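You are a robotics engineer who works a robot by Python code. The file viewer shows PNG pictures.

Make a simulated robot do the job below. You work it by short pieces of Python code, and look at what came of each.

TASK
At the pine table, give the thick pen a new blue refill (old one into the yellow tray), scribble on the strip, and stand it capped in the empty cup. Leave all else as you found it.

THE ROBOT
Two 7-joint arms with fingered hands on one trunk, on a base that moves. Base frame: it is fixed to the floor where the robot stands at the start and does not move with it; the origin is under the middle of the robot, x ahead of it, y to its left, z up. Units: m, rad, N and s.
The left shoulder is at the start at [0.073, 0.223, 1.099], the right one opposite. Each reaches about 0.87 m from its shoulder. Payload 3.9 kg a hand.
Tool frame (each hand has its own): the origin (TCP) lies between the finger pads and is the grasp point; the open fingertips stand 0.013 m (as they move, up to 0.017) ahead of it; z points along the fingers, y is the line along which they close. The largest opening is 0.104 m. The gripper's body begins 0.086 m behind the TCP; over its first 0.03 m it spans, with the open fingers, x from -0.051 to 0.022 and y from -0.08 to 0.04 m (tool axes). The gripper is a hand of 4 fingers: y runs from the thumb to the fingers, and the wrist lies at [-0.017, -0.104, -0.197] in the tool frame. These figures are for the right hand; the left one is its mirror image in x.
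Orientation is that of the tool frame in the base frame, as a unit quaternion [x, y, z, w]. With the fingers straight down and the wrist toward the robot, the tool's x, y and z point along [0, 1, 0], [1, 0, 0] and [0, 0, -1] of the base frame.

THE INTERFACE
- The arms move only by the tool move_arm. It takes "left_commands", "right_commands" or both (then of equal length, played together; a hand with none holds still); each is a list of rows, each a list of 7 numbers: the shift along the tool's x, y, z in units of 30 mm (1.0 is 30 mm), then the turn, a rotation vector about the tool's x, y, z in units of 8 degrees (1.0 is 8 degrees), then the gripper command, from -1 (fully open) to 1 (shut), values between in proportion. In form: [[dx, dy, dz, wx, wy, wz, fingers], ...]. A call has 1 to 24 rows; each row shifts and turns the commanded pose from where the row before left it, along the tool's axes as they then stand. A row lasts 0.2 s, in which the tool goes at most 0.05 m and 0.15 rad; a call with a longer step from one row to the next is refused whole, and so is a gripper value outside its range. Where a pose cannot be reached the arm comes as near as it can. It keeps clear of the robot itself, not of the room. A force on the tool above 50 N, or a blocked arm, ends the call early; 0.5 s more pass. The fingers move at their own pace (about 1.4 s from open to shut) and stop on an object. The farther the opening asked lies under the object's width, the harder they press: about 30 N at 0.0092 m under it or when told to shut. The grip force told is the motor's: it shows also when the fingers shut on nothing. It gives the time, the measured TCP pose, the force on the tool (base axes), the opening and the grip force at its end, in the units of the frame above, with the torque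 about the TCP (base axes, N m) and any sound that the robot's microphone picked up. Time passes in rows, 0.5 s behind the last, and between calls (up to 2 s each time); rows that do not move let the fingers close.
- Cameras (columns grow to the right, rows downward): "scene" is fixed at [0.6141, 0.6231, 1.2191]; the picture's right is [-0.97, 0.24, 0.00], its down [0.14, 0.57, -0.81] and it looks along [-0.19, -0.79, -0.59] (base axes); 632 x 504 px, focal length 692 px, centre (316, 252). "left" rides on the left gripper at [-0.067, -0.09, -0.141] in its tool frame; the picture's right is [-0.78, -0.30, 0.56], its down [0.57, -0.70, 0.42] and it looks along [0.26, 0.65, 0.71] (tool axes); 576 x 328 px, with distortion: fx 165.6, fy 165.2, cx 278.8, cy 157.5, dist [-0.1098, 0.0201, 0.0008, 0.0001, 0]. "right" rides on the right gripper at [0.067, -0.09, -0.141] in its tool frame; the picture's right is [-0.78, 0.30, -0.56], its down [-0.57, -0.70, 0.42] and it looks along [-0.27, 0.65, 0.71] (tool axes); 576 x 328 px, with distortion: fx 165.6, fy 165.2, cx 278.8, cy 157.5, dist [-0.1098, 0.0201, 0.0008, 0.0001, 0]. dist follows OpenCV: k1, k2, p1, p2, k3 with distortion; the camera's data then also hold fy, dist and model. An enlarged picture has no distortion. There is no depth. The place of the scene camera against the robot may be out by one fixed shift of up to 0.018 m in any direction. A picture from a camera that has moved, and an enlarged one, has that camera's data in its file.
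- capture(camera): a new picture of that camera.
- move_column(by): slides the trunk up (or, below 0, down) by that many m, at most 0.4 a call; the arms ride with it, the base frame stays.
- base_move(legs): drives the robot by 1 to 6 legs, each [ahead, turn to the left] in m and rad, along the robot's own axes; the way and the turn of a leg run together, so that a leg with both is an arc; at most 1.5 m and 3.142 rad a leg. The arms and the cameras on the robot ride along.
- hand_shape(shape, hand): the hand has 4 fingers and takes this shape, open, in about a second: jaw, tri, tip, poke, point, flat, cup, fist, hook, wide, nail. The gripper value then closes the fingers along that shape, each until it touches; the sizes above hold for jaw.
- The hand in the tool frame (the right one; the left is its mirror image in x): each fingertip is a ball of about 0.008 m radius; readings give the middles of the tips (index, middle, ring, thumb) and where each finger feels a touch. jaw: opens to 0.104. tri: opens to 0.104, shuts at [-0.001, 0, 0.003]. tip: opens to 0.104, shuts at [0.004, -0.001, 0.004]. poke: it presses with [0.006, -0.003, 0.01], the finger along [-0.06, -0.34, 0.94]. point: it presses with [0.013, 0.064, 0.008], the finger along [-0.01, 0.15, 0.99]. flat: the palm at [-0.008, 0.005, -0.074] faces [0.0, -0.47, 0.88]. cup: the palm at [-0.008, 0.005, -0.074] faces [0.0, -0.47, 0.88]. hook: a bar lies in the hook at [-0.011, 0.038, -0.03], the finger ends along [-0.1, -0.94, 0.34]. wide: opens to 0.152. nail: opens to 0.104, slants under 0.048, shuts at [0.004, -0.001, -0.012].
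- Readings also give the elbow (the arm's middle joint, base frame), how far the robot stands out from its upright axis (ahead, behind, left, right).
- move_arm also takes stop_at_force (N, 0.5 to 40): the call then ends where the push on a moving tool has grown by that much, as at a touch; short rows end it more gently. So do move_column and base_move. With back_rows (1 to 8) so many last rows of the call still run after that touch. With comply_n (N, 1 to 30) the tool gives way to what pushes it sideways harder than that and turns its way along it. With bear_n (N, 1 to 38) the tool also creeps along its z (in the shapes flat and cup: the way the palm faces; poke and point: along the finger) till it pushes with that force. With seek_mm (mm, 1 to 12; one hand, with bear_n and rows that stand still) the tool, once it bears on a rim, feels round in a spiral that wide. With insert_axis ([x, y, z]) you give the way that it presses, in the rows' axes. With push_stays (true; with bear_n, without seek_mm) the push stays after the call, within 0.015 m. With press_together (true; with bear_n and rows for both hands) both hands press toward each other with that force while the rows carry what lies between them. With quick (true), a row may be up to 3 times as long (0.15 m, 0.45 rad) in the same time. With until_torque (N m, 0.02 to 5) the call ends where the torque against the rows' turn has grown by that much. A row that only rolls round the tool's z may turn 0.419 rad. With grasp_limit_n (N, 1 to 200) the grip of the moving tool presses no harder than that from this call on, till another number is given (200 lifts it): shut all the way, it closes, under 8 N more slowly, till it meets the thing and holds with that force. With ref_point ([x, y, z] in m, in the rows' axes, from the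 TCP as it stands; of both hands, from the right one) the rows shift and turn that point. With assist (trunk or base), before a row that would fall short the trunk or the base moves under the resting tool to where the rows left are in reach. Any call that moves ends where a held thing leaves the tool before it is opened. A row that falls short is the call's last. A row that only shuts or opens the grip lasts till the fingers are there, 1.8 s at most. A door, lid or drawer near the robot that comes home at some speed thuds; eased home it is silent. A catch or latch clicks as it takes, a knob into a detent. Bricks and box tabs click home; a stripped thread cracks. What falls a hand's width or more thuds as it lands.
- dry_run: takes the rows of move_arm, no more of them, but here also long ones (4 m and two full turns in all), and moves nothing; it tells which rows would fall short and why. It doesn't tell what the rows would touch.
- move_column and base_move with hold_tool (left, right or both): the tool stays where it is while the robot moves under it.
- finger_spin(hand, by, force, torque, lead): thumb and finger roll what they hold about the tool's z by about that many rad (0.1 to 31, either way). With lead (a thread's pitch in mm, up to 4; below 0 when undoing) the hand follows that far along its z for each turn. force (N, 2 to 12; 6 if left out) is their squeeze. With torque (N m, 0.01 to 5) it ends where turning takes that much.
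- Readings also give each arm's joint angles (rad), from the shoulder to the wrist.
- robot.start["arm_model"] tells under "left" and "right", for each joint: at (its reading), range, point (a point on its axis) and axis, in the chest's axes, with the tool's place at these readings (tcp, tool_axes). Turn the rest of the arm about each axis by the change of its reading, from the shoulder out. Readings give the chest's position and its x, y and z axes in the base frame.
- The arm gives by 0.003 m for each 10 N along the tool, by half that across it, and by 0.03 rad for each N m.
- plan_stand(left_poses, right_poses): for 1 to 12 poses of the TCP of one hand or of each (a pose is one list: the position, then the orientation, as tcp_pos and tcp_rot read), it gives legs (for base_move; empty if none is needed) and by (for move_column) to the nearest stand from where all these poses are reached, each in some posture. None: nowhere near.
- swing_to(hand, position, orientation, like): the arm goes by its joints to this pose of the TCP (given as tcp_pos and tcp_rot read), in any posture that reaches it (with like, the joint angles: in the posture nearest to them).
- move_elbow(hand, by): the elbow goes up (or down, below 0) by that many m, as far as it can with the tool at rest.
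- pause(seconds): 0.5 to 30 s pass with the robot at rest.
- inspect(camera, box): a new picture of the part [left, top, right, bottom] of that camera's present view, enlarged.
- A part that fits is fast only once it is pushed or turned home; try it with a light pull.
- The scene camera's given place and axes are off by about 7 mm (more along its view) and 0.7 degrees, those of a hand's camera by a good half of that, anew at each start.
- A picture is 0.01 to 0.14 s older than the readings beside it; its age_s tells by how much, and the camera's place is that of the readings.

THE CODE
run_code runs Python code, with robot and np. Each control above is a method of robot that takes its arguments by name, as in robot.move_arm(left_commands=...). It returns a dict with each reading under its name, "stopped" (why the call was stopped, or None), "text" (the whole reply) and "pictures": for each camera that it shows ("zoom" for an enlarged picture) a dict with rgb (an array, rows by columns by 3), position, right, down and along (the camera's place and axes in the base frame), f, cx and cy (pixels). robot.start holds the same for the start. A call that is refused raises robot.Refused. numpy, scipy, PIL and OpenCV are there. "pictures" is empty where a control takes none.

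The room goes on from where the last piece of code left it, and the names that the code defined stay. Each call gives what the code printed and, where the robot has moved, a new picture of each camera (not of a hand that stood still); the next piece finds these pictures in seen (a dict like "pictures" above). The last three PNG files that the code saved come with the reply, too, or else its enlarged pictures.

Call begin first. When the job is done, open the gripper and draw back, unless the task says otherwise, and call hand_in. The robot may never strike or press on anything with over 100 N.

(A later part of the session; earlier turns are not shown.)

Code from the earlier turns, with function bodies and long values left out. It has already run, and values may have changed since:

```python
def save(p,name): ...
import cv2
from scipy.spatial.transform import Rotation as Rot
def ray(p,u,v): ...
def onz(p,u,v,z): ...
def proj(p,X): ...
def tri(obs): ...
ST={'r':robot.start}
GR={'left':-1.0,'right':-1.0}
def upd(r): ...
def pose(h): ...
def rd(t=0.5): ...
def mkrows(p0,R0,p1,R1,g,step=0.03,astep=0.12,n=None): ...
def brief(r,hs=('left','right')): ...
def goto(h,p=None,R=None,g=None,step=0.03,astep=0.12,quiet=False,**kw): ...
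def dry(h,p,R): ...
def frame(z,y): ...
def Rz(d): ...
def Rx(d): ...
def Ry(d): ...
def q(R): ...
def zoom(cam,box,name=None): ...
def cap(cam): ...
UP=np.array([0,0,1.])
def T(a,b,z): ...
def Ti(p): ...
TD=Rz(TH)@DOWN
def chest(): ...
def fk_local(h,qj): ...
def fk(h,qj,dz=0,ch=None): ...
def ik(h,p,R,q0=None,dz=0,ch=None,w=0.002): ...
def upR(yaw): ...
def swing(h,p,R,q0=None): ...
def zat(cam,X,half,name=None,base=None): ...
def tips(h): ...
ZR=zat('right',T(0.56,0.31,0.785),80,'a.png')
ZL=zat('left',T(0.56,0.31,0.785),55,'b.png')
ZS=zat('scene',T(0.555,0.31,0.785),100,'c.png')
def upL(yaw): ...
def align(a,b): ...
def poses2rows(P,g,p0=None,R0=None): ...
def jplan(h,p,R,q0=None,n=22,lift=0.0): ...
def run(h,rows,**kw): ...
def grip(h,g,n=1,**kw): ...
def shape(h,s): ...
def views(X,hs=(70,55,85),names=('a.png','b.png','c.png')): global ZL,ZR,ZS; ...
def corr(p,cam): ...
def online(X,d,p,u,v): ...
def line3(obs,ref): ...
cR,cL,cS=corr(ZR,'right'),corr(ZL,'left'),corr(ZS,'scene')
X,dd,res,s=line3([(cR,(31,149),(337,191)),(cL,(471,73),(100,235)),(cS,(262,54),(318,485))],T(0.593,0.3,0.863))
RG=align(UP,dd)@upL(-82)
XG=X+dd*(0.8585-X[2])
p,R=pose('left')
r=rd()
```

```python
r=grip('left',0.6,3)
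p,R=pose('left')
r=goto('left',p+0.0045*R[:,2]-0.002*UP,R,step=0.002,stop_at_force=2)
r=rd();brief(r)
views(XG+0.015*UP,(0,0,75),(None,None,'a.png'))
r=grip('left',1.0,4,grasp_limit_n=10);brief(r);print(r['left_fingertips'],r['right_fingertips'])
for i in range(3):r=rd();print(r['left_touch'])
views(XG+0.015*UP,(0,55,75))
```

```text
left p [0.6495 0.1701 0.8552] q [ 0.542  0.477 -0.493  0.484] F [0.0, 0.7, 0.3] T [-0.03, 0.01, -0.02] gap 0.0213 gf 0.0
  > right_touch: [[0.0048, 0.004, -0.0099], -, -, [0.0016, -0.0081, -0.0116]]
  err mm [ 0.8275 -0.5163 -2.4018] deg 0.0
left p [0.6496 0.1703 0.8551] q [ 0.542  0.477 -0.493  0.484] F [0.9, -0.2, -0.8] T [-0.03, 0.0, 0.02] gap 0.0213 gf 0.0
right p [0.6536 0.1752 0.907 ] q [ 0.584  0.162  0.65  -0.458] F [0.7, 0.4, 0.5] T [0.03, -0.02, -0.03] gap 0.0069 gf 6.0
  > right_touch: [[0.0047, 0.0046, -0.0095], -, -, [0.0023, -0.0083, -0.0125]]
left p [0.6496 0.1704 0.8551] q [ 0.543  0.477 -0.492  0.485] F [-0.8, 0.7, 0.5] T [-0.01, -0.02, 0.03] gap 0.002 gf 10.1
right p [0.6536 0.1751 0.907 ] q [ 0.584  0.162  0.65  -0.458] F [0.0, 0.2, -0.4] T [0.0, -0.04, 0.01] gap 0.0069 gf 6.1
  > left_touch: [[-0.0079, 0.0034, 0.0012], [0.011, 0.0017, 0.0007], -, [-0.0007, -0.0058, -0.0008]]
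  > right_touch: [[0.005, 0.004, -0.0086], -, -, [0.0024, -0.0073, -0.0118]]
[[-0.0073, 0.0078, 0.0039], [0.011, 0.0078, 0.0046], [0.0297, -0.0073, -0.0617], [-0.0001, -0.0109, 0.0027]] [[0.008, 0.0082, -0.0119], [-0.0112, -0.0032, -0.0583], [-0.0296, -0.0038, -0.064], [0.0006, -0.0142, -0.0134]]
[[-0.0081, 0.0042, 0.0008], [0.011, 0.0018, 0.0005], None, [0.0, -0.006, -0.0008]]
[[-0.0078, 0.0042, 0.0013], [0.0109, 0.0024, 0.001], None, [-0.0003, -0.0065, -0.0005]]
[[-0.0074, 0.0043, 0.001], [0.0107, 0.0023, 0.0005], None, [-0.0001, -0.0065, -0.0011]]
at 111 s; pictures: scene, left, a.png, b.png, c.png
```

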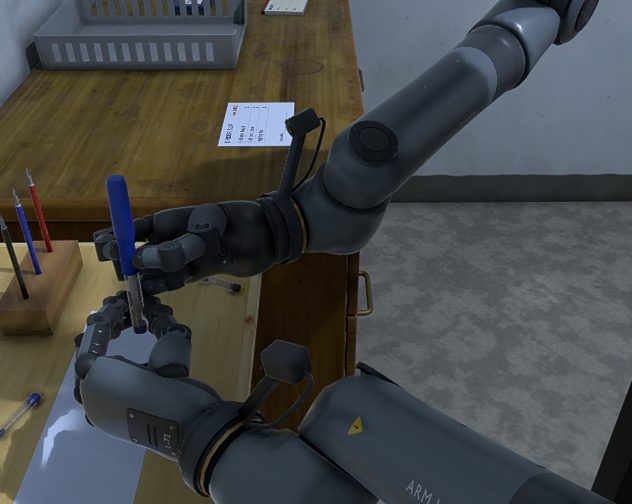

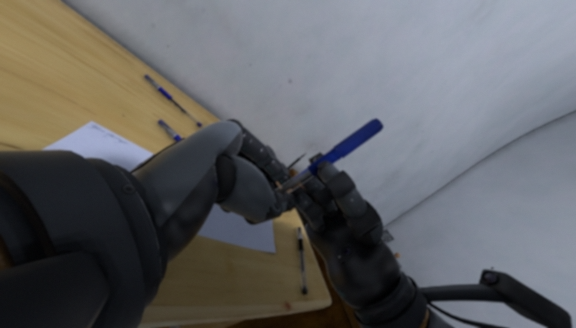

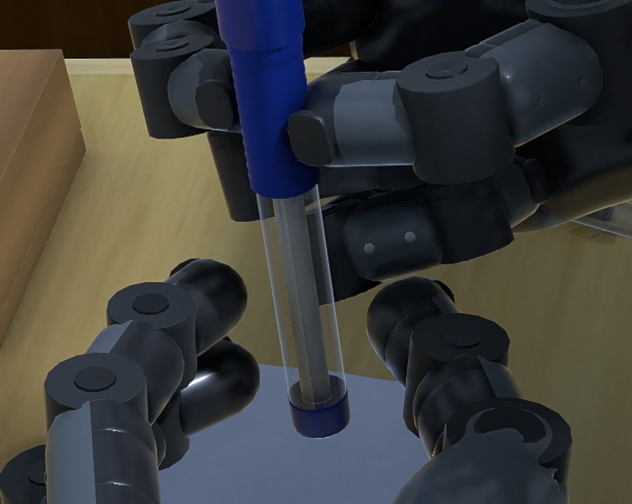

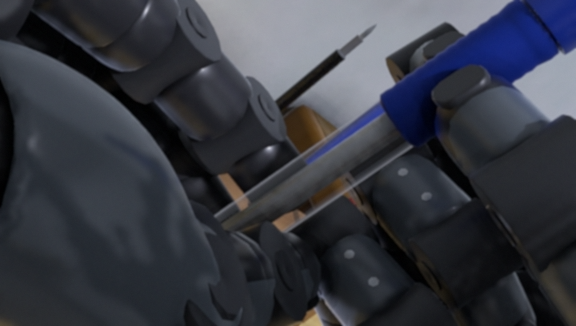

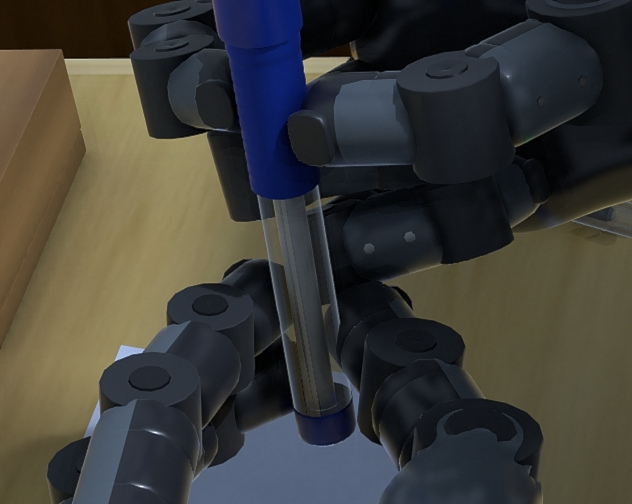

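```python
def fine(h,p,R,tol=0.0004,n=4,**kw):
    for i in range(n):
        p0,R0=pose(h)
        if np.linalg.norm(p0-p)<tol and Rot.from_matrix(R0@R.T).magnitude()<0.008:break
        r=goto(h,p,R,step=0.004,astep=0.04,quiet=True,**kw)
        if r['stopped']:break
    p0,R0=pose(h);print('fine',h,'err mm',((p0-p)*1000).round(1),'deg',np.degrees(Rot.from_matrix(R0@R.T).magnitude()).round(2),'n',i)
    return ST['r']
def touch(h,n=3):
    A=[];Tt=[]
    for i in range(n):
        r=rd();A.append([t if t is not None else [np.nan]*3 for t in (r.get(h+'_touch') or [None]*4)]);Tt.append(r[h+'_fingertips'])
    A=np.array(A,float);Tt=np.array(Tt).mean(0)
    for k,nm in enumerate(('index','middle','ring','thumb')):
        if np.isfinite(A[:,k]).any():
            c=np.nanmean(A[:,k],0);o=c-Tt[k];print(' ',nm,'tip',(Tt[k]*1000).round(1),'touch-tip',(o*1000).round(1),'ang',np.degrees(np.arctan2(o[2],abs(o[1]))).round(0))
    print('  gap',r[h+'_finger_gap'],'gf',r[h+'_grip_force'],'F',r.get(h+'_mean force'))
r=grip('left',0.6,3)
p,R=pose('left')
r=fine('left',p-0.0026*R[:,2]+0.002*UP,R)
r=grip('left',1.0,4,grasp_limit_n=10);touch('left');touch('right',1)
views(XG+0.015*UP,(0,55,75))
```

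```text
fine left err mm [ 0.5 -0.3 -0.2] deg 0.36 n 3
  index tip [-8.2  9.9  3.8] touch-tip [ 0.3 -5.  -2.7] ang -28.0
  middle tip [11.2  9.9  3.4] touch-tip [ 0.  -6.2 -2.2] ang -19.0
  thumb tip [ -0.8 -11.4   2.1] touch-tip [ 0.8  5.7 -2.1] ang -20.0
  gap 0.0066 gf 9.7 F [-0.24, -0.42, 0.32]
  index tip [  8.    8.2 -11.9] touch-tip [-3.6 -5.6  3.7] ang 33.0
  thumb tip [  0.6 -14.2 -13.4] touch-tip [1.8 5.8 1.2] ang 12.0
  gap 0.0069 gf 5.6 F [0.27, 0.79, -0.11]
at 119 s; pictures: scene, left, b.png, c.png
```

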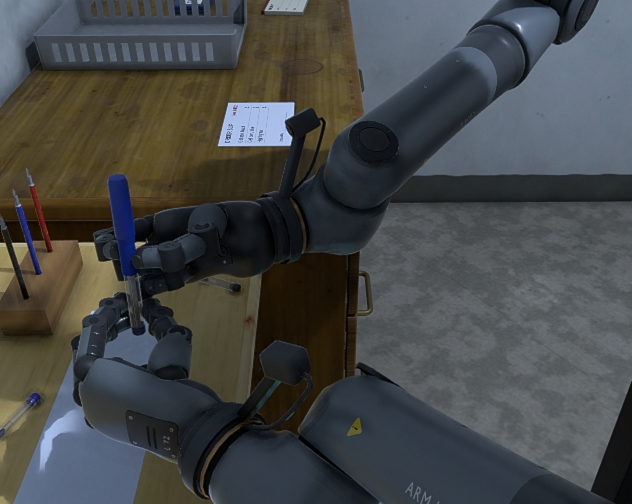

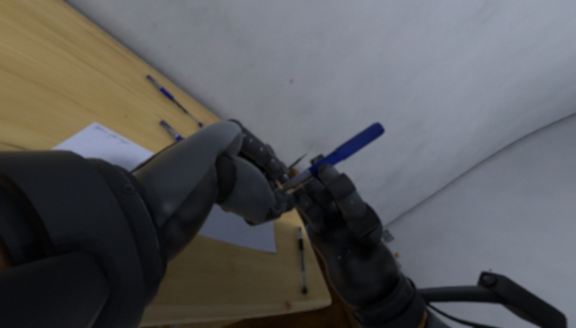

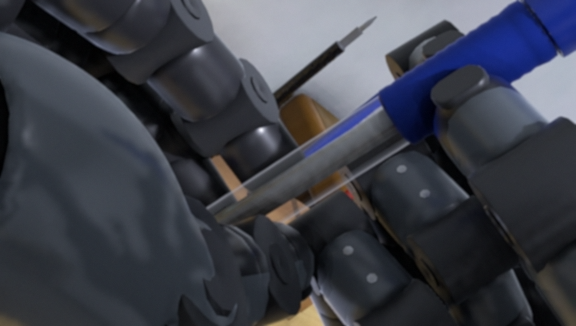

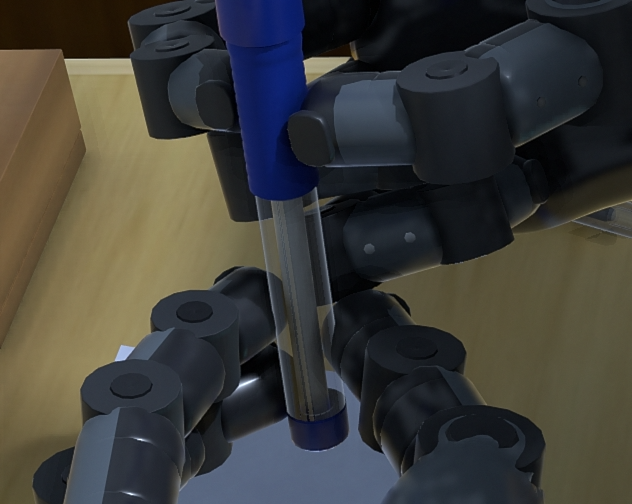

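```python
r=grip('right',0.72,3);brief(r);print(r['right_fingertips'])
touch('left',4)
views(XG+0.04*UP,(0,75,110))
```

```text
left p [0.6503 0.1726 0.857 ] q [ 0.541  0.479 -0.495  0.482] F [0.3, 0.6, 0.5] T [0.0, -0.02, 0.04] gap 0.0067 gf 10.4
right p [0.6536 0.1752 0.907 ] q [ 0.584  0.162  0.65  -0.458] F [0.1, 0.4, 0.3] T [0.01, 0.03, -0.05] gap 0.0146 gf 0.1
  > left_touch: [[-0.0073, 0.0053, 0.0006], [0.0107, 0.0036, 0.0017], -, [0.0016, -0.0052, -0.0002]]
[[0.0081, 0.0136, -0.0115], [-0.0112, -0.0038, -0.0471], [-0.0298, -0.0077, -0.0556], [-0.0004, -0.0161, -0.0128]]
  index tip [-8.1 10.3  2.8] touch-tip [ 0.1 -5.5 -1.7] ang -17.0
  middle tip [11.2  9.9  3.4] touch-tip [-0.4 -6.  -2.3] ang -21.0
  thumb tip [ -0.8 -11.4   2.1] touch-tip [ 1.6  6.3 -2.1] ang -18.0
  gap 0.0068 gf 10.1 F [0.32, -0.28, 0.03]
at 122 s; pictures: scene, right, b.png, c.png
```

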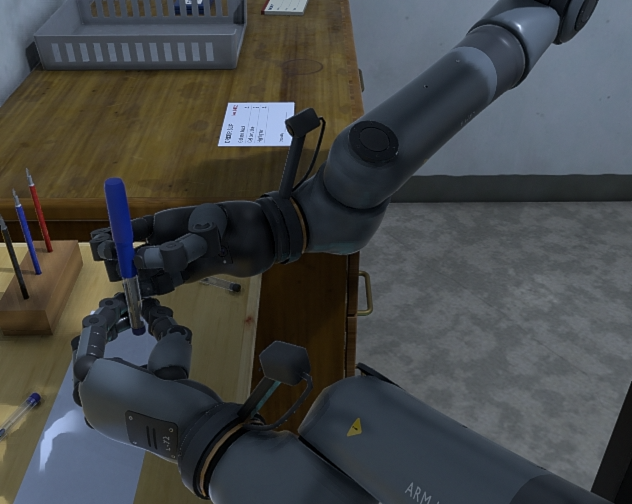

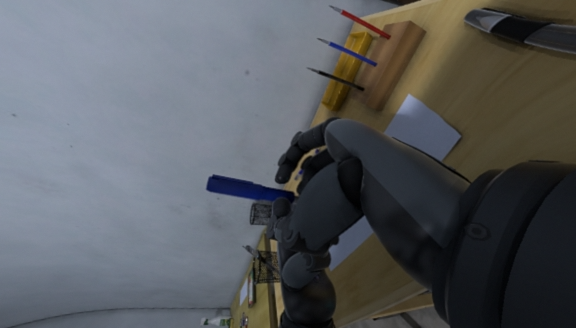

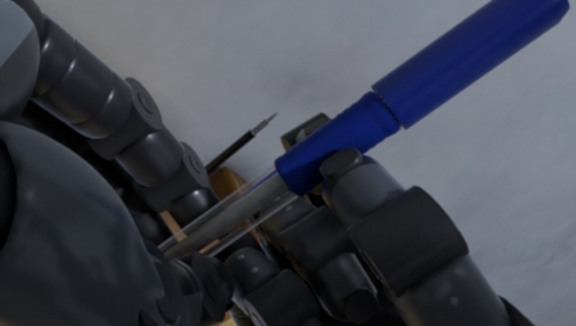

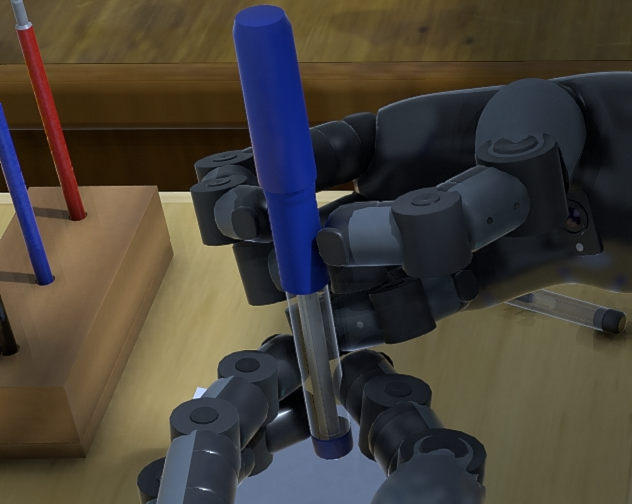

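```python
r=grip('right',0.3,3)
p,R=pose('right')
r=goto('right',p-0.06*R[:,2]+0.02*UP,R,step=0.015)
rows=jplan('right',T(0.56,0.17,0.98),Rz(10)@TD,np.array([-0.13,0.25,-0.86,2.18,-0.42,-1.48,0.82]))
print(robot.dry_run(right_commands=rows[:24])['text'])
r=run('right',rows)
r=shape('right','tip');r=grip('right',0.6,3);r=rd();print(r['right_fingertips'])
touch('left',1)
```

```text
right p [0.6162 0.1315 0.9097] q [ 0.584  0.162  0.65  -0.458] F [-0.2, -1.1, 0.3] T [-0.01, -0.04, 0.03] gap 0.0364 gf 0.1
  > left_touch: [[-0.0073, 0.0047, 0.0003], [0.0108, 0.0039, 0.0012], -, [-0.0006, -0.0048, -0.0001]]
  err mm [-0.6355  1.1522 -1.3952] deg 0.0
ik [-0.2   0.13 -0.52  2.47 -0.16 -1.61  0.25] 0.0 0.04 [0.19 0.06 0.98]
right hand would fall short: row 21, 22 (row 21: joint 3, 4 at its end (1 is at the shoulder); short by 0.007 m and 0.087 rad; another posture of the arm reaches the last pose; with assist the robot looks for a place from which the rows are in reach)
right fingertips at the last pose, as now bent (base frame): [[0.609, 0.054, 0.992], [0.58, 0.035, 1.026], [0.575, 0.016, 1.034], [0.557, 0.047, 0.993]]
right p [0.589  0.0533 0.9722] q [ 0.691  0.718  0.082 -0.018] F [0.1, -1.3, -1.2] T [0.0, 0.01, -0.06] gap 0.0364 gf 0.1
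  > left_touch: [[-0.0085, 0.004, 0.0004], [0.011, 0.0036, 0.0011], -, [-0.0003, -0.0058, 0.0002]]
  > right hand out of reach, approached as far as the arm can: row 21 (row 21: joint 3, 4 at its end (1 is at the shoulder); short by 0.007 m and 0.087 rad)
[1.801, 1.429, -2.557, 2.512, -0.168, -0.721, 2.176]
[[0.0083, 0.0167, 0.0052], [-0.0114, -0.0045, -0.0464], [-0.0295, -0.0076, -0.0545], [0.0, -0.0191, 0.0028]]
  index tip [-8.3 10.1  3.3] touch-tip [ 0.7 -6.  -2.9] ang -26.0
  middle tip [11.3 10.4  3.6] touch-tip [ 0.1 -6.7 -3.1] ang -25.0
  thumb tip [  1.3 -10.    2.3] touch-tip [-0.3  4.4 -1.9] ang -23.0
  gap 0.0069 gf 9.6 F [0.26, -0.05, 0.05]
at 136 s; pictures: scene, right
```

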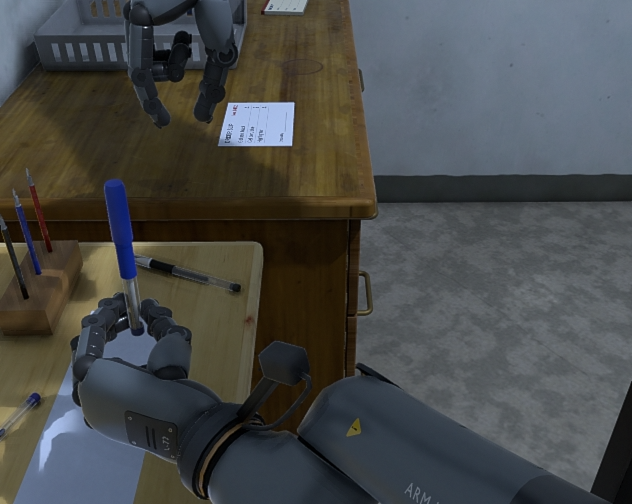

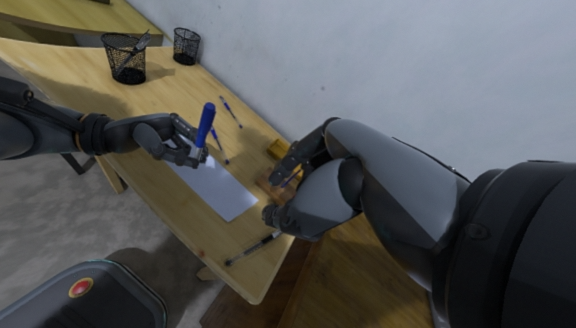

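```python
QRD=np.array([0.17,0.39,-0.75,2.08,0.0,-1.29,0.6])
def safe(h,p,R,g=None,**kw):
    p0,R0=pose(h);rows=mkrows(p0,R0,p,R,GR[h],0.03,0.12)
    if len(rows)>24: rows=mkrows(p0,R0,p,R,GR[h],n=24)
    t=robot.dry_run(**{h+'_commands':rows})['text']
    if 'every row is in reach' not in t:
        print('NOT REACHED:',t.split('\n')[0]);raise RuntimeError('dry run')
    return goto(h,p,R,g=g,**kw)
FEAT={'C':np.array([0.6265,0.057,0.745]),'D':np.array([0.707,0.022,0.745]),'red':np.array([0.7504,-0.0479,0.874]),'blue':np.array([0.7599,-0.0047,0.8767]),'top':T(0.593,0.306,0.975)}
CAL=[]
def shots(cam,names=None,half=48):
    base=cap(cam);H,W=base['rgb'].shape[:2]
    for nm in names or FEAT:
        X=FEAT[nm]
        if (X-base['position'])@base['along']<0.05:continue
        u,v=proj(base,X)
        if not(3<u<W-3 and 3<v<H-3):continue
        z=zat(cam,X,half,None,base);CAL.append(dict(cam=cam,nm=nm,pic=z,pose=pose(cam) if cam!='scene' else None))
L0=zat('left',T(0.593,0.306,0.95),70)
r=swing('right',T(0.63,0.17,0.95),Rz(15)@TD,QRD)
shots('scene',half=52)
shots('left')
PS=[(T(0.63,0.17,0.95),Rz(15)@TD),(T(0.62,0.05,0.88),Rz(-10)@TD),(T(0.66,0.0,0.90),Rz(30)@TD@Rx(-15)),(T(0.56,0.10,0.84),Rz(-35)@TD@Rx(15)),(T(0.58,0.12,0.90),Rz(0)@TD@Ry(-25)),(T(0.72,0.06,0.98),Rz(20)@TD@Rx(20))]
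for p,R in PS:
    print(ik('right',p,R)[1:3],robot.dry_run(right_commands=mkrows(*pose('right'),p,R,0.6,n=12))['text'].split('\n')[0])
```

```text
ik [ 0.08  0.59 -0.54  2.28  0.23 -1.41  0.56] 0.0 0.23 [ 0.27 -0.07  1.02]
right p [0.6507 0.0317 0.9501] q [ 0.689  0.725  0.    -0.001] F [0.0, -0.1, 0.2] T [-0.02, 0.0, 0.02] gap 0.0187 gf 0.1
  > left_touch: [[-0.0081, 0.006, 0.0002], [0.0108, 0.0042, 0.0015], -, [0.0011, -0.0046, -0.0005]]
[0.075, 0.59, -0.541, 2.286, 0.232, -1.408, 0.562]
(np.float64(1.5950426203460326e-05), np.float64(0.2264655271485876)) every row is in reach
(np.float64(9.617066430772048e-06), np.float64(0.33595132474746014)) every row is in reach
(np.float64(6.179032623960988e-06), np.float64(0.4363962926391709)) every row is in reach
(np.float64(1.4736297150431015e-05), np.float64(0.38534515149904935)) every row is in reach
(np.float64(1.1112479663410558e-05), np.float64(0.3814306808608934)) every row is in reach
(np.float64(3.5918014954960035e-06), np.float64(0.6401827209632613)) every row is in reach
at 140 s; pictures: scene, right, 259_zoom.png, 260_zoom.png, 261_zoom.png
```

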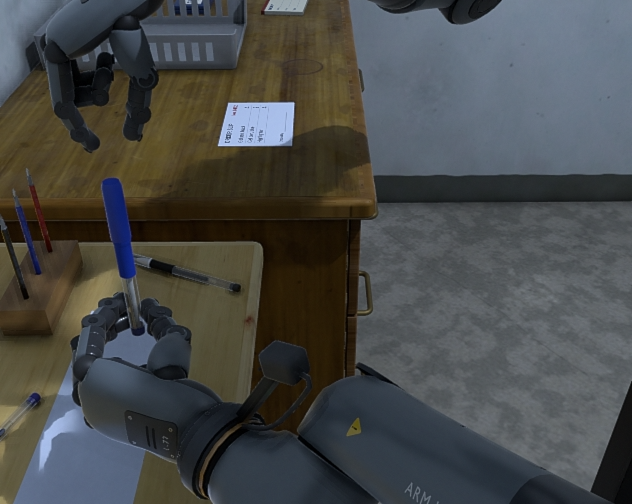

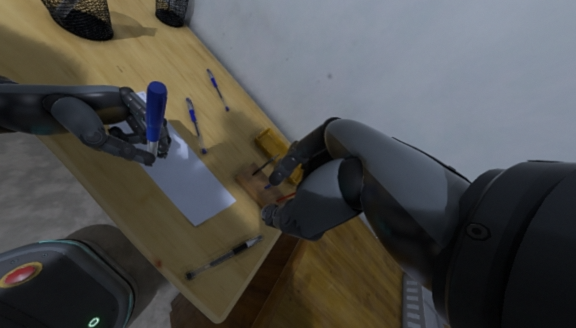

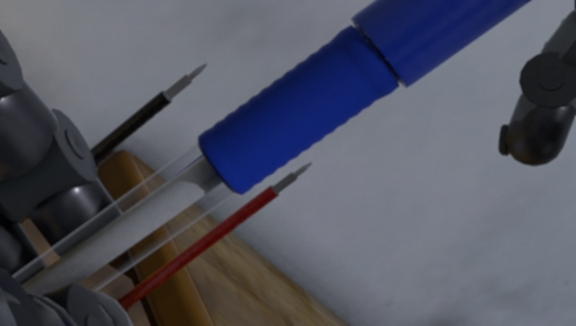

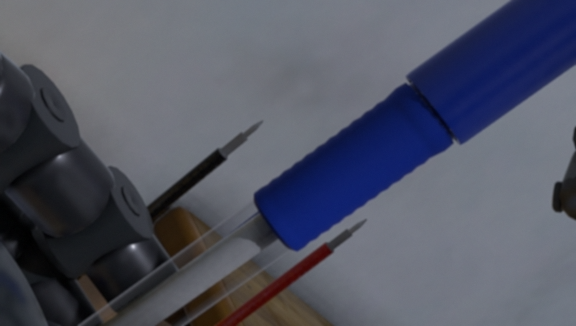

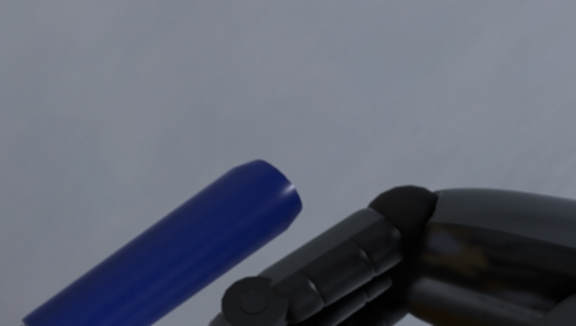

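```python
r=shape('right','tri');r=grip('right',0.35,1)
RT=Rz(25)@TD
r=safe('right',T(0.60,0.27,1.01),RT)
r=safe('right',T(0.599,0.307,1.005),RT)
views(T(0.598,0.307,0.965),(60,75,85))
print(r['right_fingertips'],r['right_joint angles'])
tp=tips('right')
for k in (0,1,3):print(proj(ZR,tp[k]),proj(ZL,tp[k]),proj(ZS,tp[k]))
```

```text
right p [0.6425 0.136  1.0112] q [0.624 0.781 0.    0.001] F [0.3, 0.7, 0.7] T [-0.01, 0.01, -0.01] gap 0.0339 gf 0.1
  > left_touch: [[-0.0091, 0.0054, -0.0003], [0.0111, 0.0044, 0.0016], -, [0.001, -0.0043, 0.0005]]
  err mm [-1.2455  0.0159  1.2   ] deg 0.13
right p [0.6508 0.1731 1.0031] q [0.624 0.781 0.    0.001] F [0.6, 0.0, 0.0] T [-0.01, -0.01, 0.0] gap 0.0339 gf 0.0
  > left_touch: [[-0.0077, 0.0051, -0.0001], [0.0114, 0.0036, 0.0013], -, [0.0012, -0.0051, 0.0002]]
  err mm [ 0.1494  0.7522 -1.9   ] deg 0.13
[[0.0089, 0.0255, 0.0038], [-0.0114, 0.025, 0.0042], [-0.0295, -0.0076, -0.0545], [0.0001, -0.0253, 0.0031]] [0.351, 0.38, -0.815, 2.278, 0.168, -1.644, 0.654]
[368.3752  15.7348] [304.514    1.6423] [148.7496 144.4249]
[426.4127  59.9366] [300.0489  48.881 ] [130.8954  98.8042]
[331.2956 211.7696] [469.4562 141.0606] [413.9191  64.0931]
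at 145 s; pictures: scene, right, a.png, b.png, c.png
```

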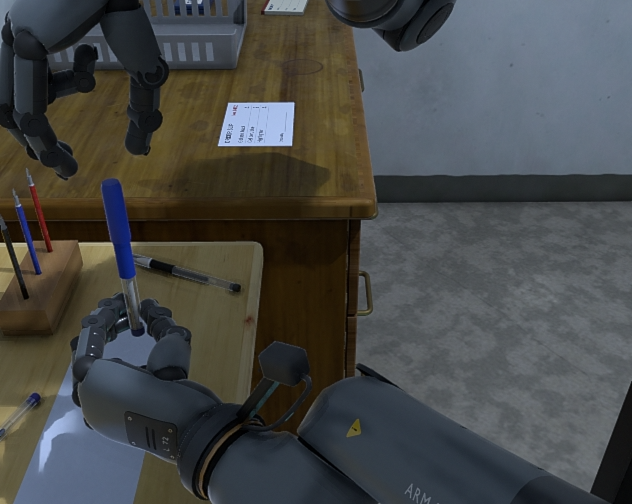

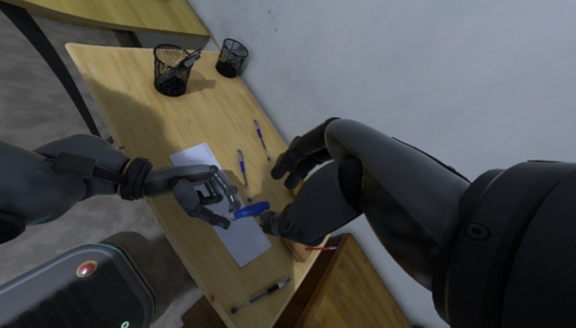

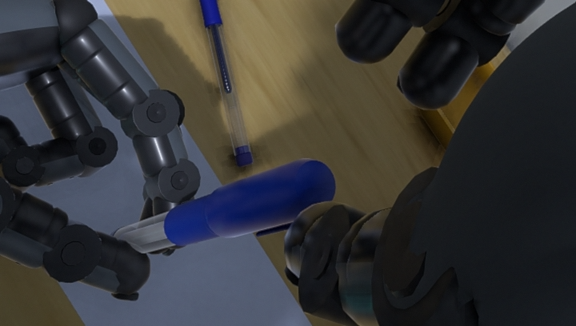

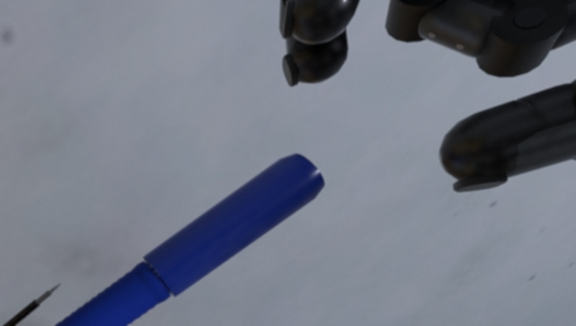

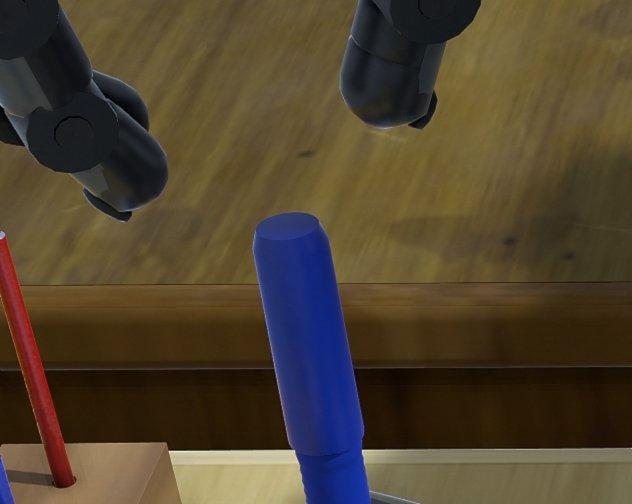

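```python
def sh(p,du,dv):
    p=dict(p);p['cx']=p['cx']+du;p['cy']=p['cy']+dv;return p
cR,cL,cS=sh(ZR,0,18),sh(ZL,10,10),sh(ZS,-26,21)
X,e=tri([(cR,311,181),(cL,310,169),(cS,287,226)]);print(Ti(X),e)
for pr in ([(cR,311,181),(cL,310,169)],[(cR,311,181),(cS,287,226)],[(cL,310,169),(cS,287,226)]):print(Ti(tri(pr)[0]))
Xc,dd,res,s=line3([(cR,(311,181),(130,240)),(cL,(310,169),(90,322)),(cS,(287,226),(335,500))],X)
print(Ti(Xc),Ti(dd),res,s)
p,R=pose('right');print(R.T@(X-p))
p,R=pose('left');print('in left',R.T@(X-p),R.T@dd)
```

```text
[0.5966 0.3043 0.9739] [0.0014 0.0006 0.0012]
[0.5956 0.3045 0.9741]
[0.5971 0.3036 0.9729]
[0.5973 0.3044 0.9744]
[0.5983 0.3028 0.9738] [ 0.0041 -0.0748  0.9972] [-0.      0.0001 -0.0001] [1.6093 0.6405 0.0062]
[-0.0021 -0.0037  0.0292]
in left [-0.117   0.0025 -0.0026] [-0.9988  0.0399  0.029 ]
at 145 s; pictures: none, as the robot has not moved
```

```python
dd=T(0.004,-0.05,1);dd/=np.linalg.norm(dd)
RT=align(UP,dd)@Rz(25)@TD
XC=X-0.014*dd
pt=XC-RT@np.array([-0.001,0.001,0.004])
r=goto('right',pt+0.02*dd,RT,step=0.01)
r=goto('right',pt,RT,step=0.005,stop_at_force=2)
r=fine('right',pt,RT)
views(XC,(0,0,70),(None,None,'a.png'))
r=grip('right',0.6,1)
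r=grip('right',1.0,4,grasp_limit_n=10);touch('right',2);touch('left',2)
views(XC-0.03*UP,(0,80,110))
```

```text
right p [0.6465 0.1687 0.9855] q [ 0.627  0.779  0.022 -0.015] F [0.8, 0.2, -0.1] T [-0.01, -0.05, 0.02] gap 0.0339 gf 0.0
  > left_touch: [[-0.0082, 0.0051, 0.0004], [0.011, 0.004, 0.0011], -, [-0.0001, -0.0053, 0.0008]]
  err mm [ 0.0331 -1.7933  1.5362] deg 0.44
right p [0.6471 0.1725 0.9623] q [ 0.624  0.781  0.022 -0.013] F [0.5, -0.5, -0.5] T [0.0, 0.03, 0.01] gap 0.0339 gf 0.0
  > left_touch: [[-0.0079, 0.0055, 0.0005], [0.0111, 0.0034, 0.0008], -, [0.0002, -0.005, -0.0001]]
  err mm [ 0.4984  1.0138 -1.6889] deg 0.08
fine right err mm [ 0.9 -1.6 -0.9] deg 0.51 n 3
  index tip [7.  7.9 4.6] touch-tip [-4.  -5.  -0.6] ang -7.0
  middle tip [-11.3  11.    3.6] touch-tip [ 4.4 -4.1  0.1] ang 1.0
  thumb tip [ -0.2 -13.1   3.6] touch-tip [-0.5  7.2 -0.6] ang -5.0
  gap 0.0044 gf 7.3 F [0.21, -0.2, 0.05]
  index tip [-8.   9.8  3.4] touch-tip [ 0.3 -4.7 -2. ] ang -24.0
  middle tip [10.7  8.1  3.6] touch-tip [ 0.6 -4.8 -2.8] ang -30.0
  thumb tip [  0.  -10.6   2.1] touch-tip [ 0.   5.5 -2. ] ang -20.0
  gap 0.0049 gf 10.2 F [-0.13, -0.07, 0.05]
at 154 s; pictures: scene, right, a.png, b.png, c.png
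```

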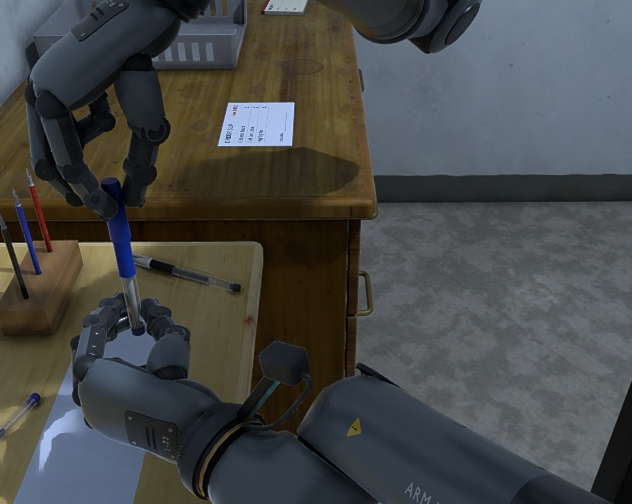

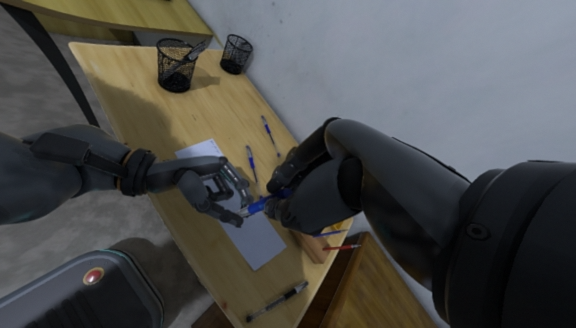

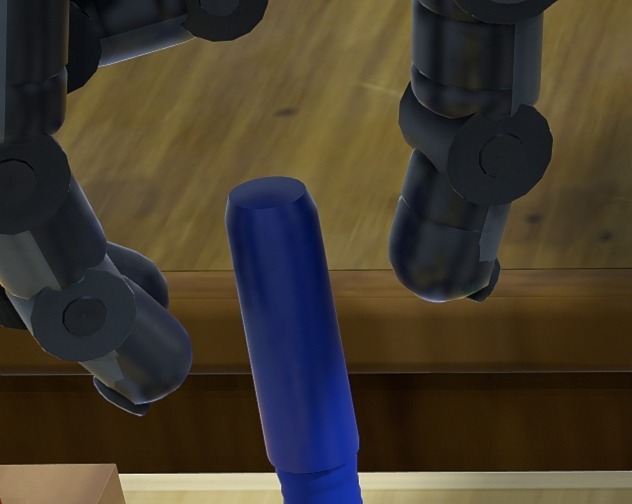

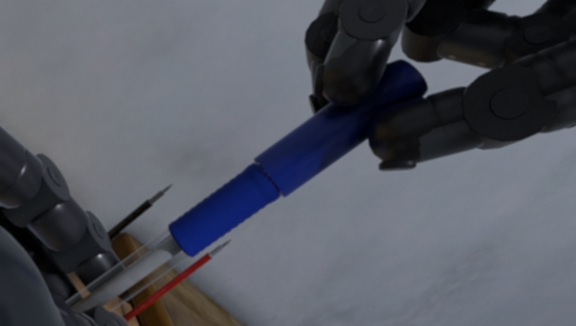

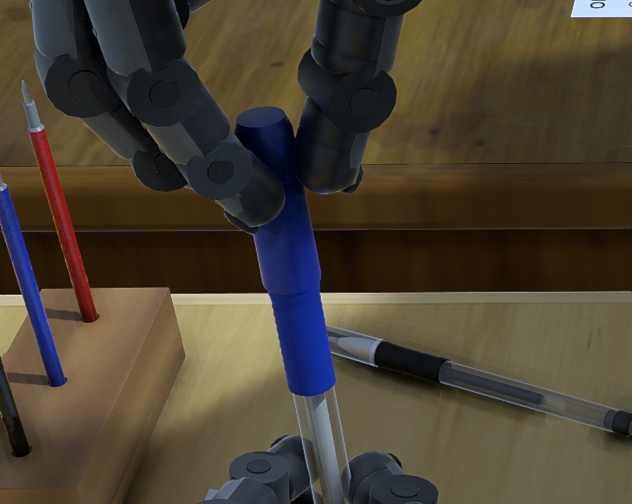

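```python
r=grip('right',1.0,3,grasp_limit_n=18);touch('right',1)
def lpen(name=None):
    p,R=pose('left');return zoom('left',[262,125,392,205],name)
LA=lpen('a.png')
r=grip('left',0.6,3)
LB=lpen('b.png')
p,R=pose('left')
def fine(h,p,R,tol=0.0005,n=3,**kw):
    for i in range(n):
        p0,R0=pose(h)
        if np.linalg.norm(p0-p)<tol and Rot.from_matrix(R0@R.T).magnitude()<0.01:break
        rows=mkrows(p0,R0,p,R,GR[h],0.006,0.05)[:22]+[[0,0,0,0,0,0,GR[h]]]*2
        r=upd(robot.move_arm(**{h+'_commands':rows},**kw))
        if r['stopped']:print('STOPPED',r['stopped']);break
    p0,R0=pose(h);print('fine',h,'err mm',((p0-p)*1000).round(1),'deg',np.degrees(Rot.from_matrix(R0@R.T).magnitude()).round(2),'n',i)
    return ST['r']
r=fine('left',p-0.019*R[:,0]-0.0035*R[:,2],R)
LC=lpen()
views(pose('left')[0]+0.02*UP,(0,0,75))
save(np.vstack([LA['rgb'],LB['rgb'],LC['rgb']]),'b.png')
```

```text
index tip [7.3 6.9 3.5] touch-tip [-4.6 -3.1 -0.1] ang -2.0
  middle tip [-11.3  11.    3.6] touch-tip [ 3.8 -3.8  1.5] ang 22.0
  thumb tip [  0.7 -11.9   2.6] touch-tip [-0.7  6.1  0.7] ang 7.0
  gap 0.0043 gf 12.7 F [-0.05, 0.02, 0.0]
fine left err mm [-0.7 -2.  -0.3] deg 0.54 n 2
at 160 s; pictures: scene, left, a.png, c.png, b.png
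```

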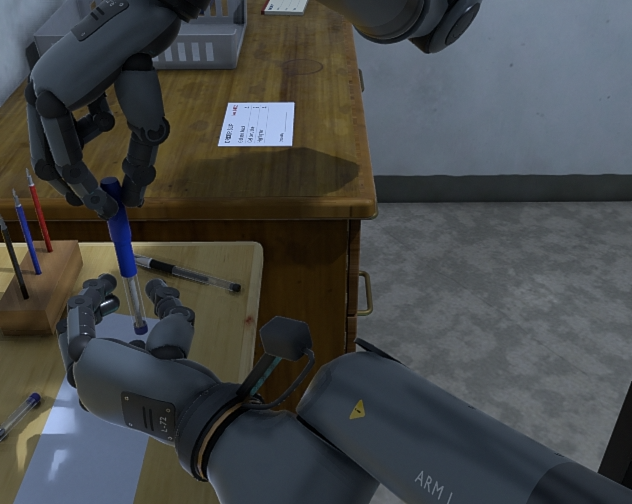

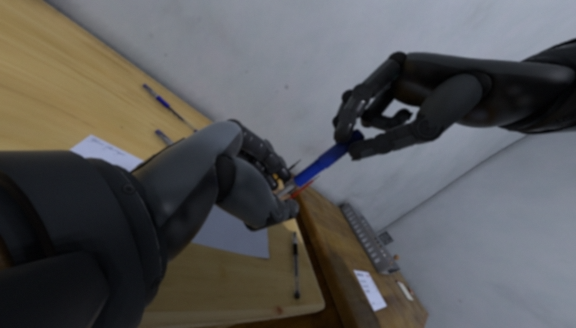

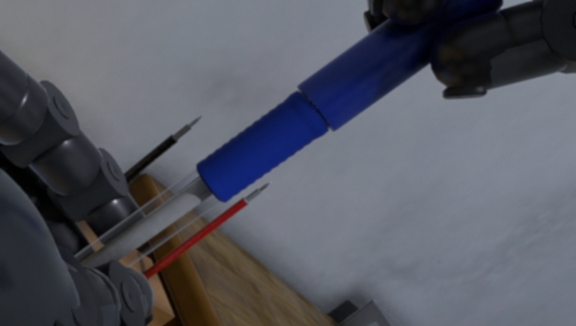

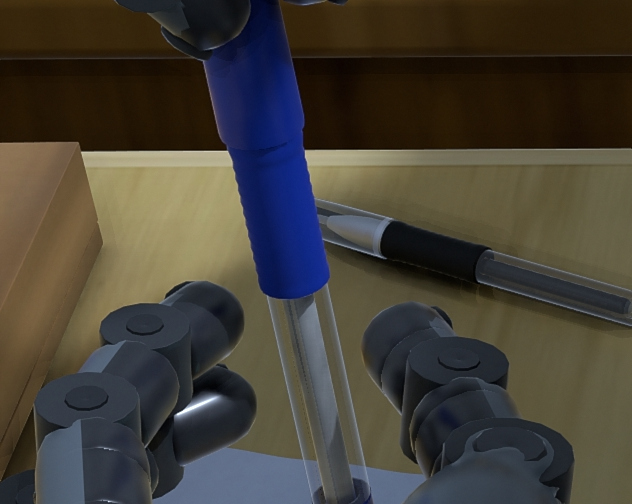

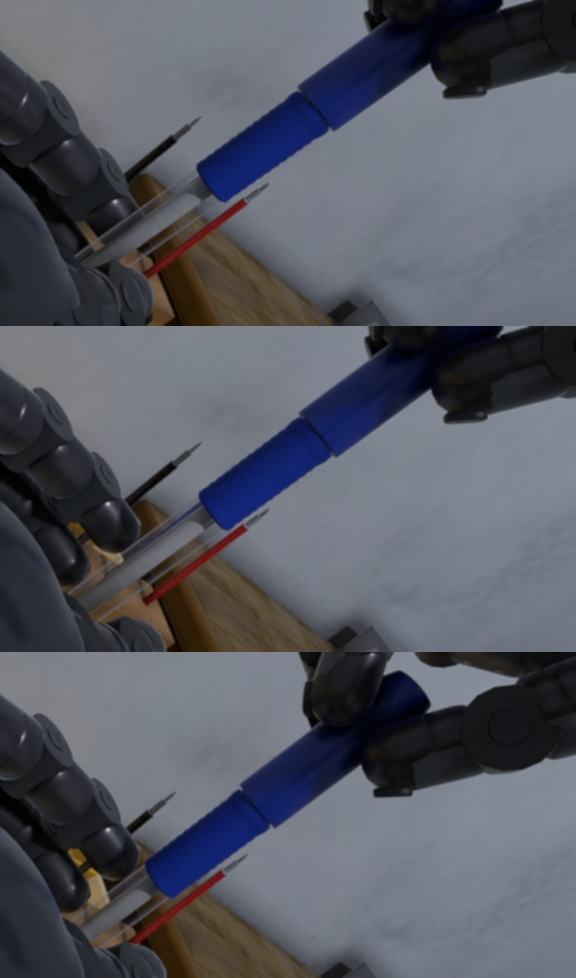

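```python
def gray(p):return cv2.cvtColor(np.asarray(p['rgb']).astype(np.uint8),cv2.COLOR_RGB2GRAY).astype(np.float32)
def track(a,b,box):
    x0,y0,x1,y1=box;t=gray(a)[y0:y1,x0:x1];res=cv2.matchTemplate(gray(b),t,cv2.TM_CCOEFF_NORMED)
    _,mx,_,(u,v)=cv2.minMaxLoc(res)
    du=dv=0
    if 0<u<res.shape[1]-1:du=0.5*(res[v,u-1]-res[v,u+1])/(res[v,u-1]-2*res[v,u]+res[v,u+1])
    if 0<v<res.shape[0]-1:dv=0.5*(res[v-1,u]-res[v+1,u])/(res[v-1,u]-2*res[v,u]+res[v+1,u])
    return np.array([u+du-x0,v+dv-y0]),mx
B=[60,260,200,372]
A0=zoom('scene',B,'a.png');p0,R0=pose('left');cum=np.zeros(3)
for st in ([0.001,0,0],[0.001,0,0],[-0.001,0,0],[0,0.001,0],[0,-0.002,0],[0,0.001,0],[0,0,-0.002],[0,0,0.001],[-0.001,0,0]):
    r=upd(robot.move_arm(left_commands=[[*(np.array(st)/0.03),0,0,0,0.6]]));cum+=st
    A1=zoom('scene',B);d_,m=track(A0,A1,(60,110,200,260));p1,R1=pose('left')
    Xf=tips('left')[0];sc=((Xf-A0['position'])@A0['along'])/A0['f']
    pr=lambda v:(proj(A0,Xf+v)-proj(A0,Xf))*sc*1000
    print('cmd',(cum*1000).round(1),'read',(R0.T@(p1-p0)*1000).round(1),'| image mm',(d_*sc*1000).round(2),'cmd->',pr(R0@cum).round(2),'read->',pr(p1-p0).round(2),round(m,2))
```

```text
cmd [1. 0. 0.] read [ 0.9  2.3 -0.5] | image mm [-0.19  1.3 ] cmd-> [0.12 0.82] read-> [-2.33  1.22] 0.97
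cmd [2. 0. 0.] read [ 1.1  2.4 -0.5] | image mm [-0.4   1.36] cmd-> [0.23 1.64] read-> [-2.41  1.32] 0.98
cmd [1. 0. 0.] read [ 1.2  2.5 -0.5] | image mm [-0.47  1.64] cmd-> [0.12 0.82] read-> [-2.5   1.41] 0.97
cmd [1. 1. 0.] read [ 1.4  2.1 -1.7] | image mm [-2.23  1.76] cmd-> [-0.92  0.88] read-> [-2.15  2.25] 0.97
cmd [ 1. -1.  0.] read [ 1.3 -0.1 -1.9] | image mm [0.51 1.27] cmd-> [1.15 0.76] read-> [0.12 2.16] 0.98
cmd [1. 0. 0.] read [ 1.1  0.9 -2. ] | image mm [-0.7   1.65] cmd-> [0.11 0.82] read-> [-0.96  2.07] 0.97
cmd [ 1.  0. -2.] read [ 0.9  0.5 -2. ] | image mm [-0.93  2.28] cmd-> [-0.03  1.96] read-> [-0.57  1.94] 0.96
cmd [ 1.  0. -1.] read [ 1.   0.5 -2. ] | image mm [-1.09  2.64] cmd-> [0.04 1.39] read-> [-0.55  2.02] 0.96
cmd [ 0.  0. -1.] read [ 0.   1.1 -1.2] | image mm [-1.54  1.04] cmd-> [-0.07  0.57] read-> [-1.25  0.76] 0.98
at 164 s; pictures: scene, a.png
```

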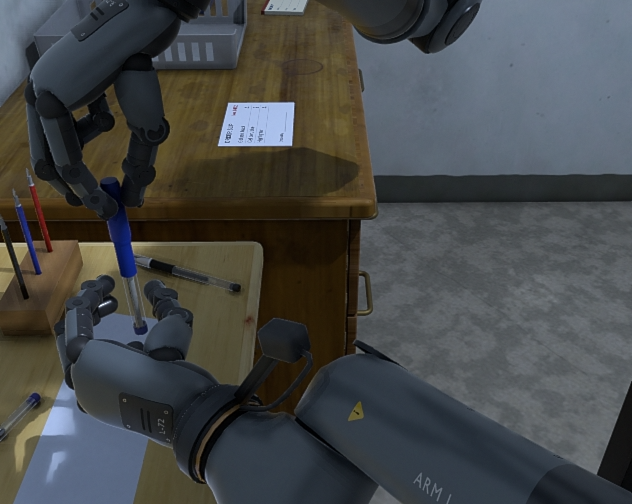

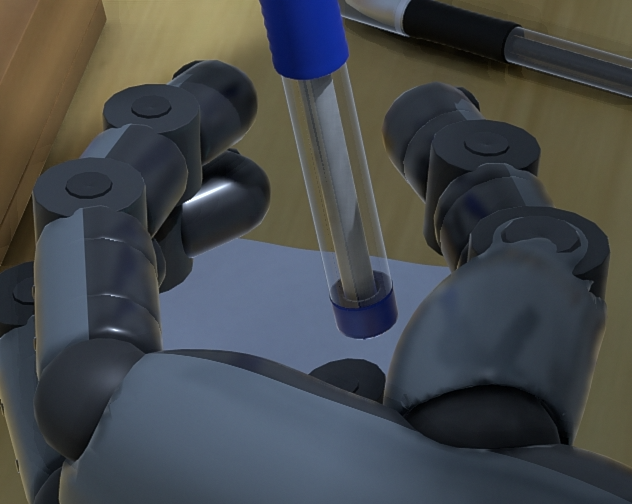

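```python
def blue(p):
    a=np.asarray(p['rgb']).astype(float);return (a[...,2]>1.9*a[...,0]+8)&(a[...,2]>1.7*a[...,1])&(a[...,2]>35)
def axis2d(p,box,pt):
    m=blue(p).astype(np.uint8);mm=np.zeros_like(m);x0,y0,x1,y1=box;mm[y0:y1,x0:x1]=m[y0:y1,x0:x1]
    n,lab,st,_=cv2.connectedComponentsWithStats(mm);k=1+np.argmax(st[1:,4]);ys,xs=np.nonzero(lab==k)
    c=np.array([xs.mean(),ys.mean()]);u,s,vt=np.linalg.svd(np.c_[xs,ys]-c,full_matrices=False);d=vt[0]*np.sign(vt[0][0])
    return c,d
def nudge(h,v,w=(0,0,0),**kw):
    p,R=pose(h);v=np.array(v,float);n=int(max(1,np.ceil(np.linalg.norm(v)/0.005),np.ceil(np.linalg.norm(w)/0.04)))
    rows=mkrows(p,R,p+v,Rot.from_rotvec(w).as_matrix()@R,GR[h],n=n)
    return upd(robot.move_arm(**{h+'_commands':rows},**kw))
r=nudge('left',-0.0015*pose('left')[1][:,2])
LD=lpen()
r=grip('left',0.72,1)
r=grip('left',1.0,4,grasp_limit_n=6);touch('left',3)
LE=lpen()
save(np.vstack([LA['rgb'],LD['rgb'],LE['rgb']]),'b.png')
A0=zoom('scene',B,'a.png')
```

```text
index tip [-8.7  9.5  3.7] touch-tip [ 0.8 -4.6  2.1] ang 24.0
  middle tip [10.9  8.9  4. ] touch-tip [ 0.1 -6.   2. ] ang 19.0
  thumb tip [  0.3 -13.4   3.1] touch-tip [-0.5  6.6  1.5] ang 13.0
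  gap 0.0037 gf 5.9 F [0.04, 0.36, 0.32]
at 169 s; pictures: scene, left, b.png, a.png
```

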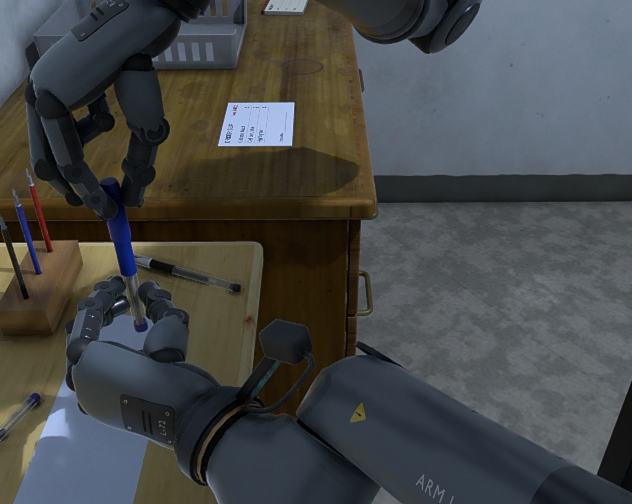

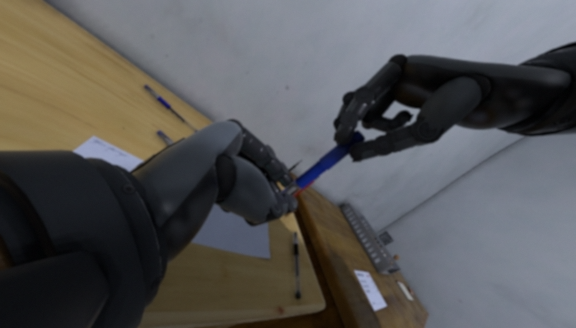

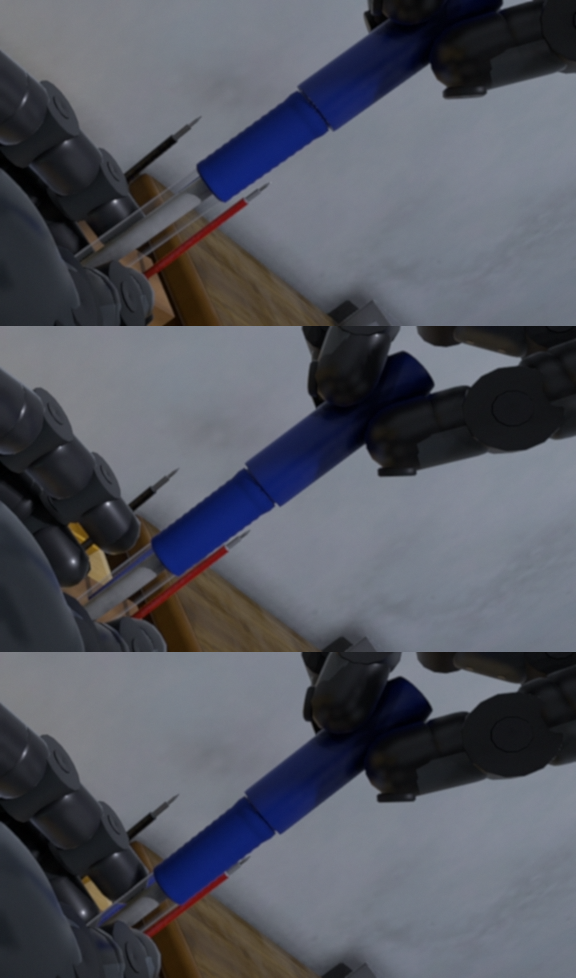

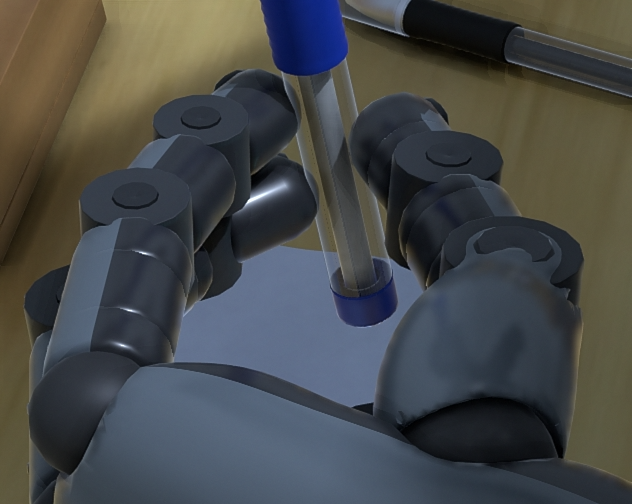

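```python
def lang(h='left',n=3):
    A=[]
    for i in range(n):
        r=rd();t=r.get(h+'_touch');f=r[h+'_fingertips']
        A.append([np.degrees(np.arctan2(t[k][2]-f[k][2],6.3e-3)) if t and t[k] else np.nan for k in (0,1,3)])
    a=np.nanmean(A,0);print('angles',a.round(0),'mean',((a[0]+a[1])/4+a[2]/2).round(1),'gap',r[h+'_finger_gap'],'gf',r[h+'_grip_force']);return (a[0]+a[1])/4+a[2]/2
r=grip('left',0.66,2)
r=nudge('left',0.002*pose('left')[1][:,2])
r=grip('left',1.0,4,grasp_limit_n=6);a=lang()
LF_=lpen()
save(np.vstack([LA['rgb'],LE['rgb'],LF_['rgb']]),'b.png')
A0=zoom('scene',B,'a.png')
```

```text
angles [-4.  0. -3.] mean -2.4 gap 0.0066 gf 6.1
at 175 s; pictures: scene, b.png, a.png
```

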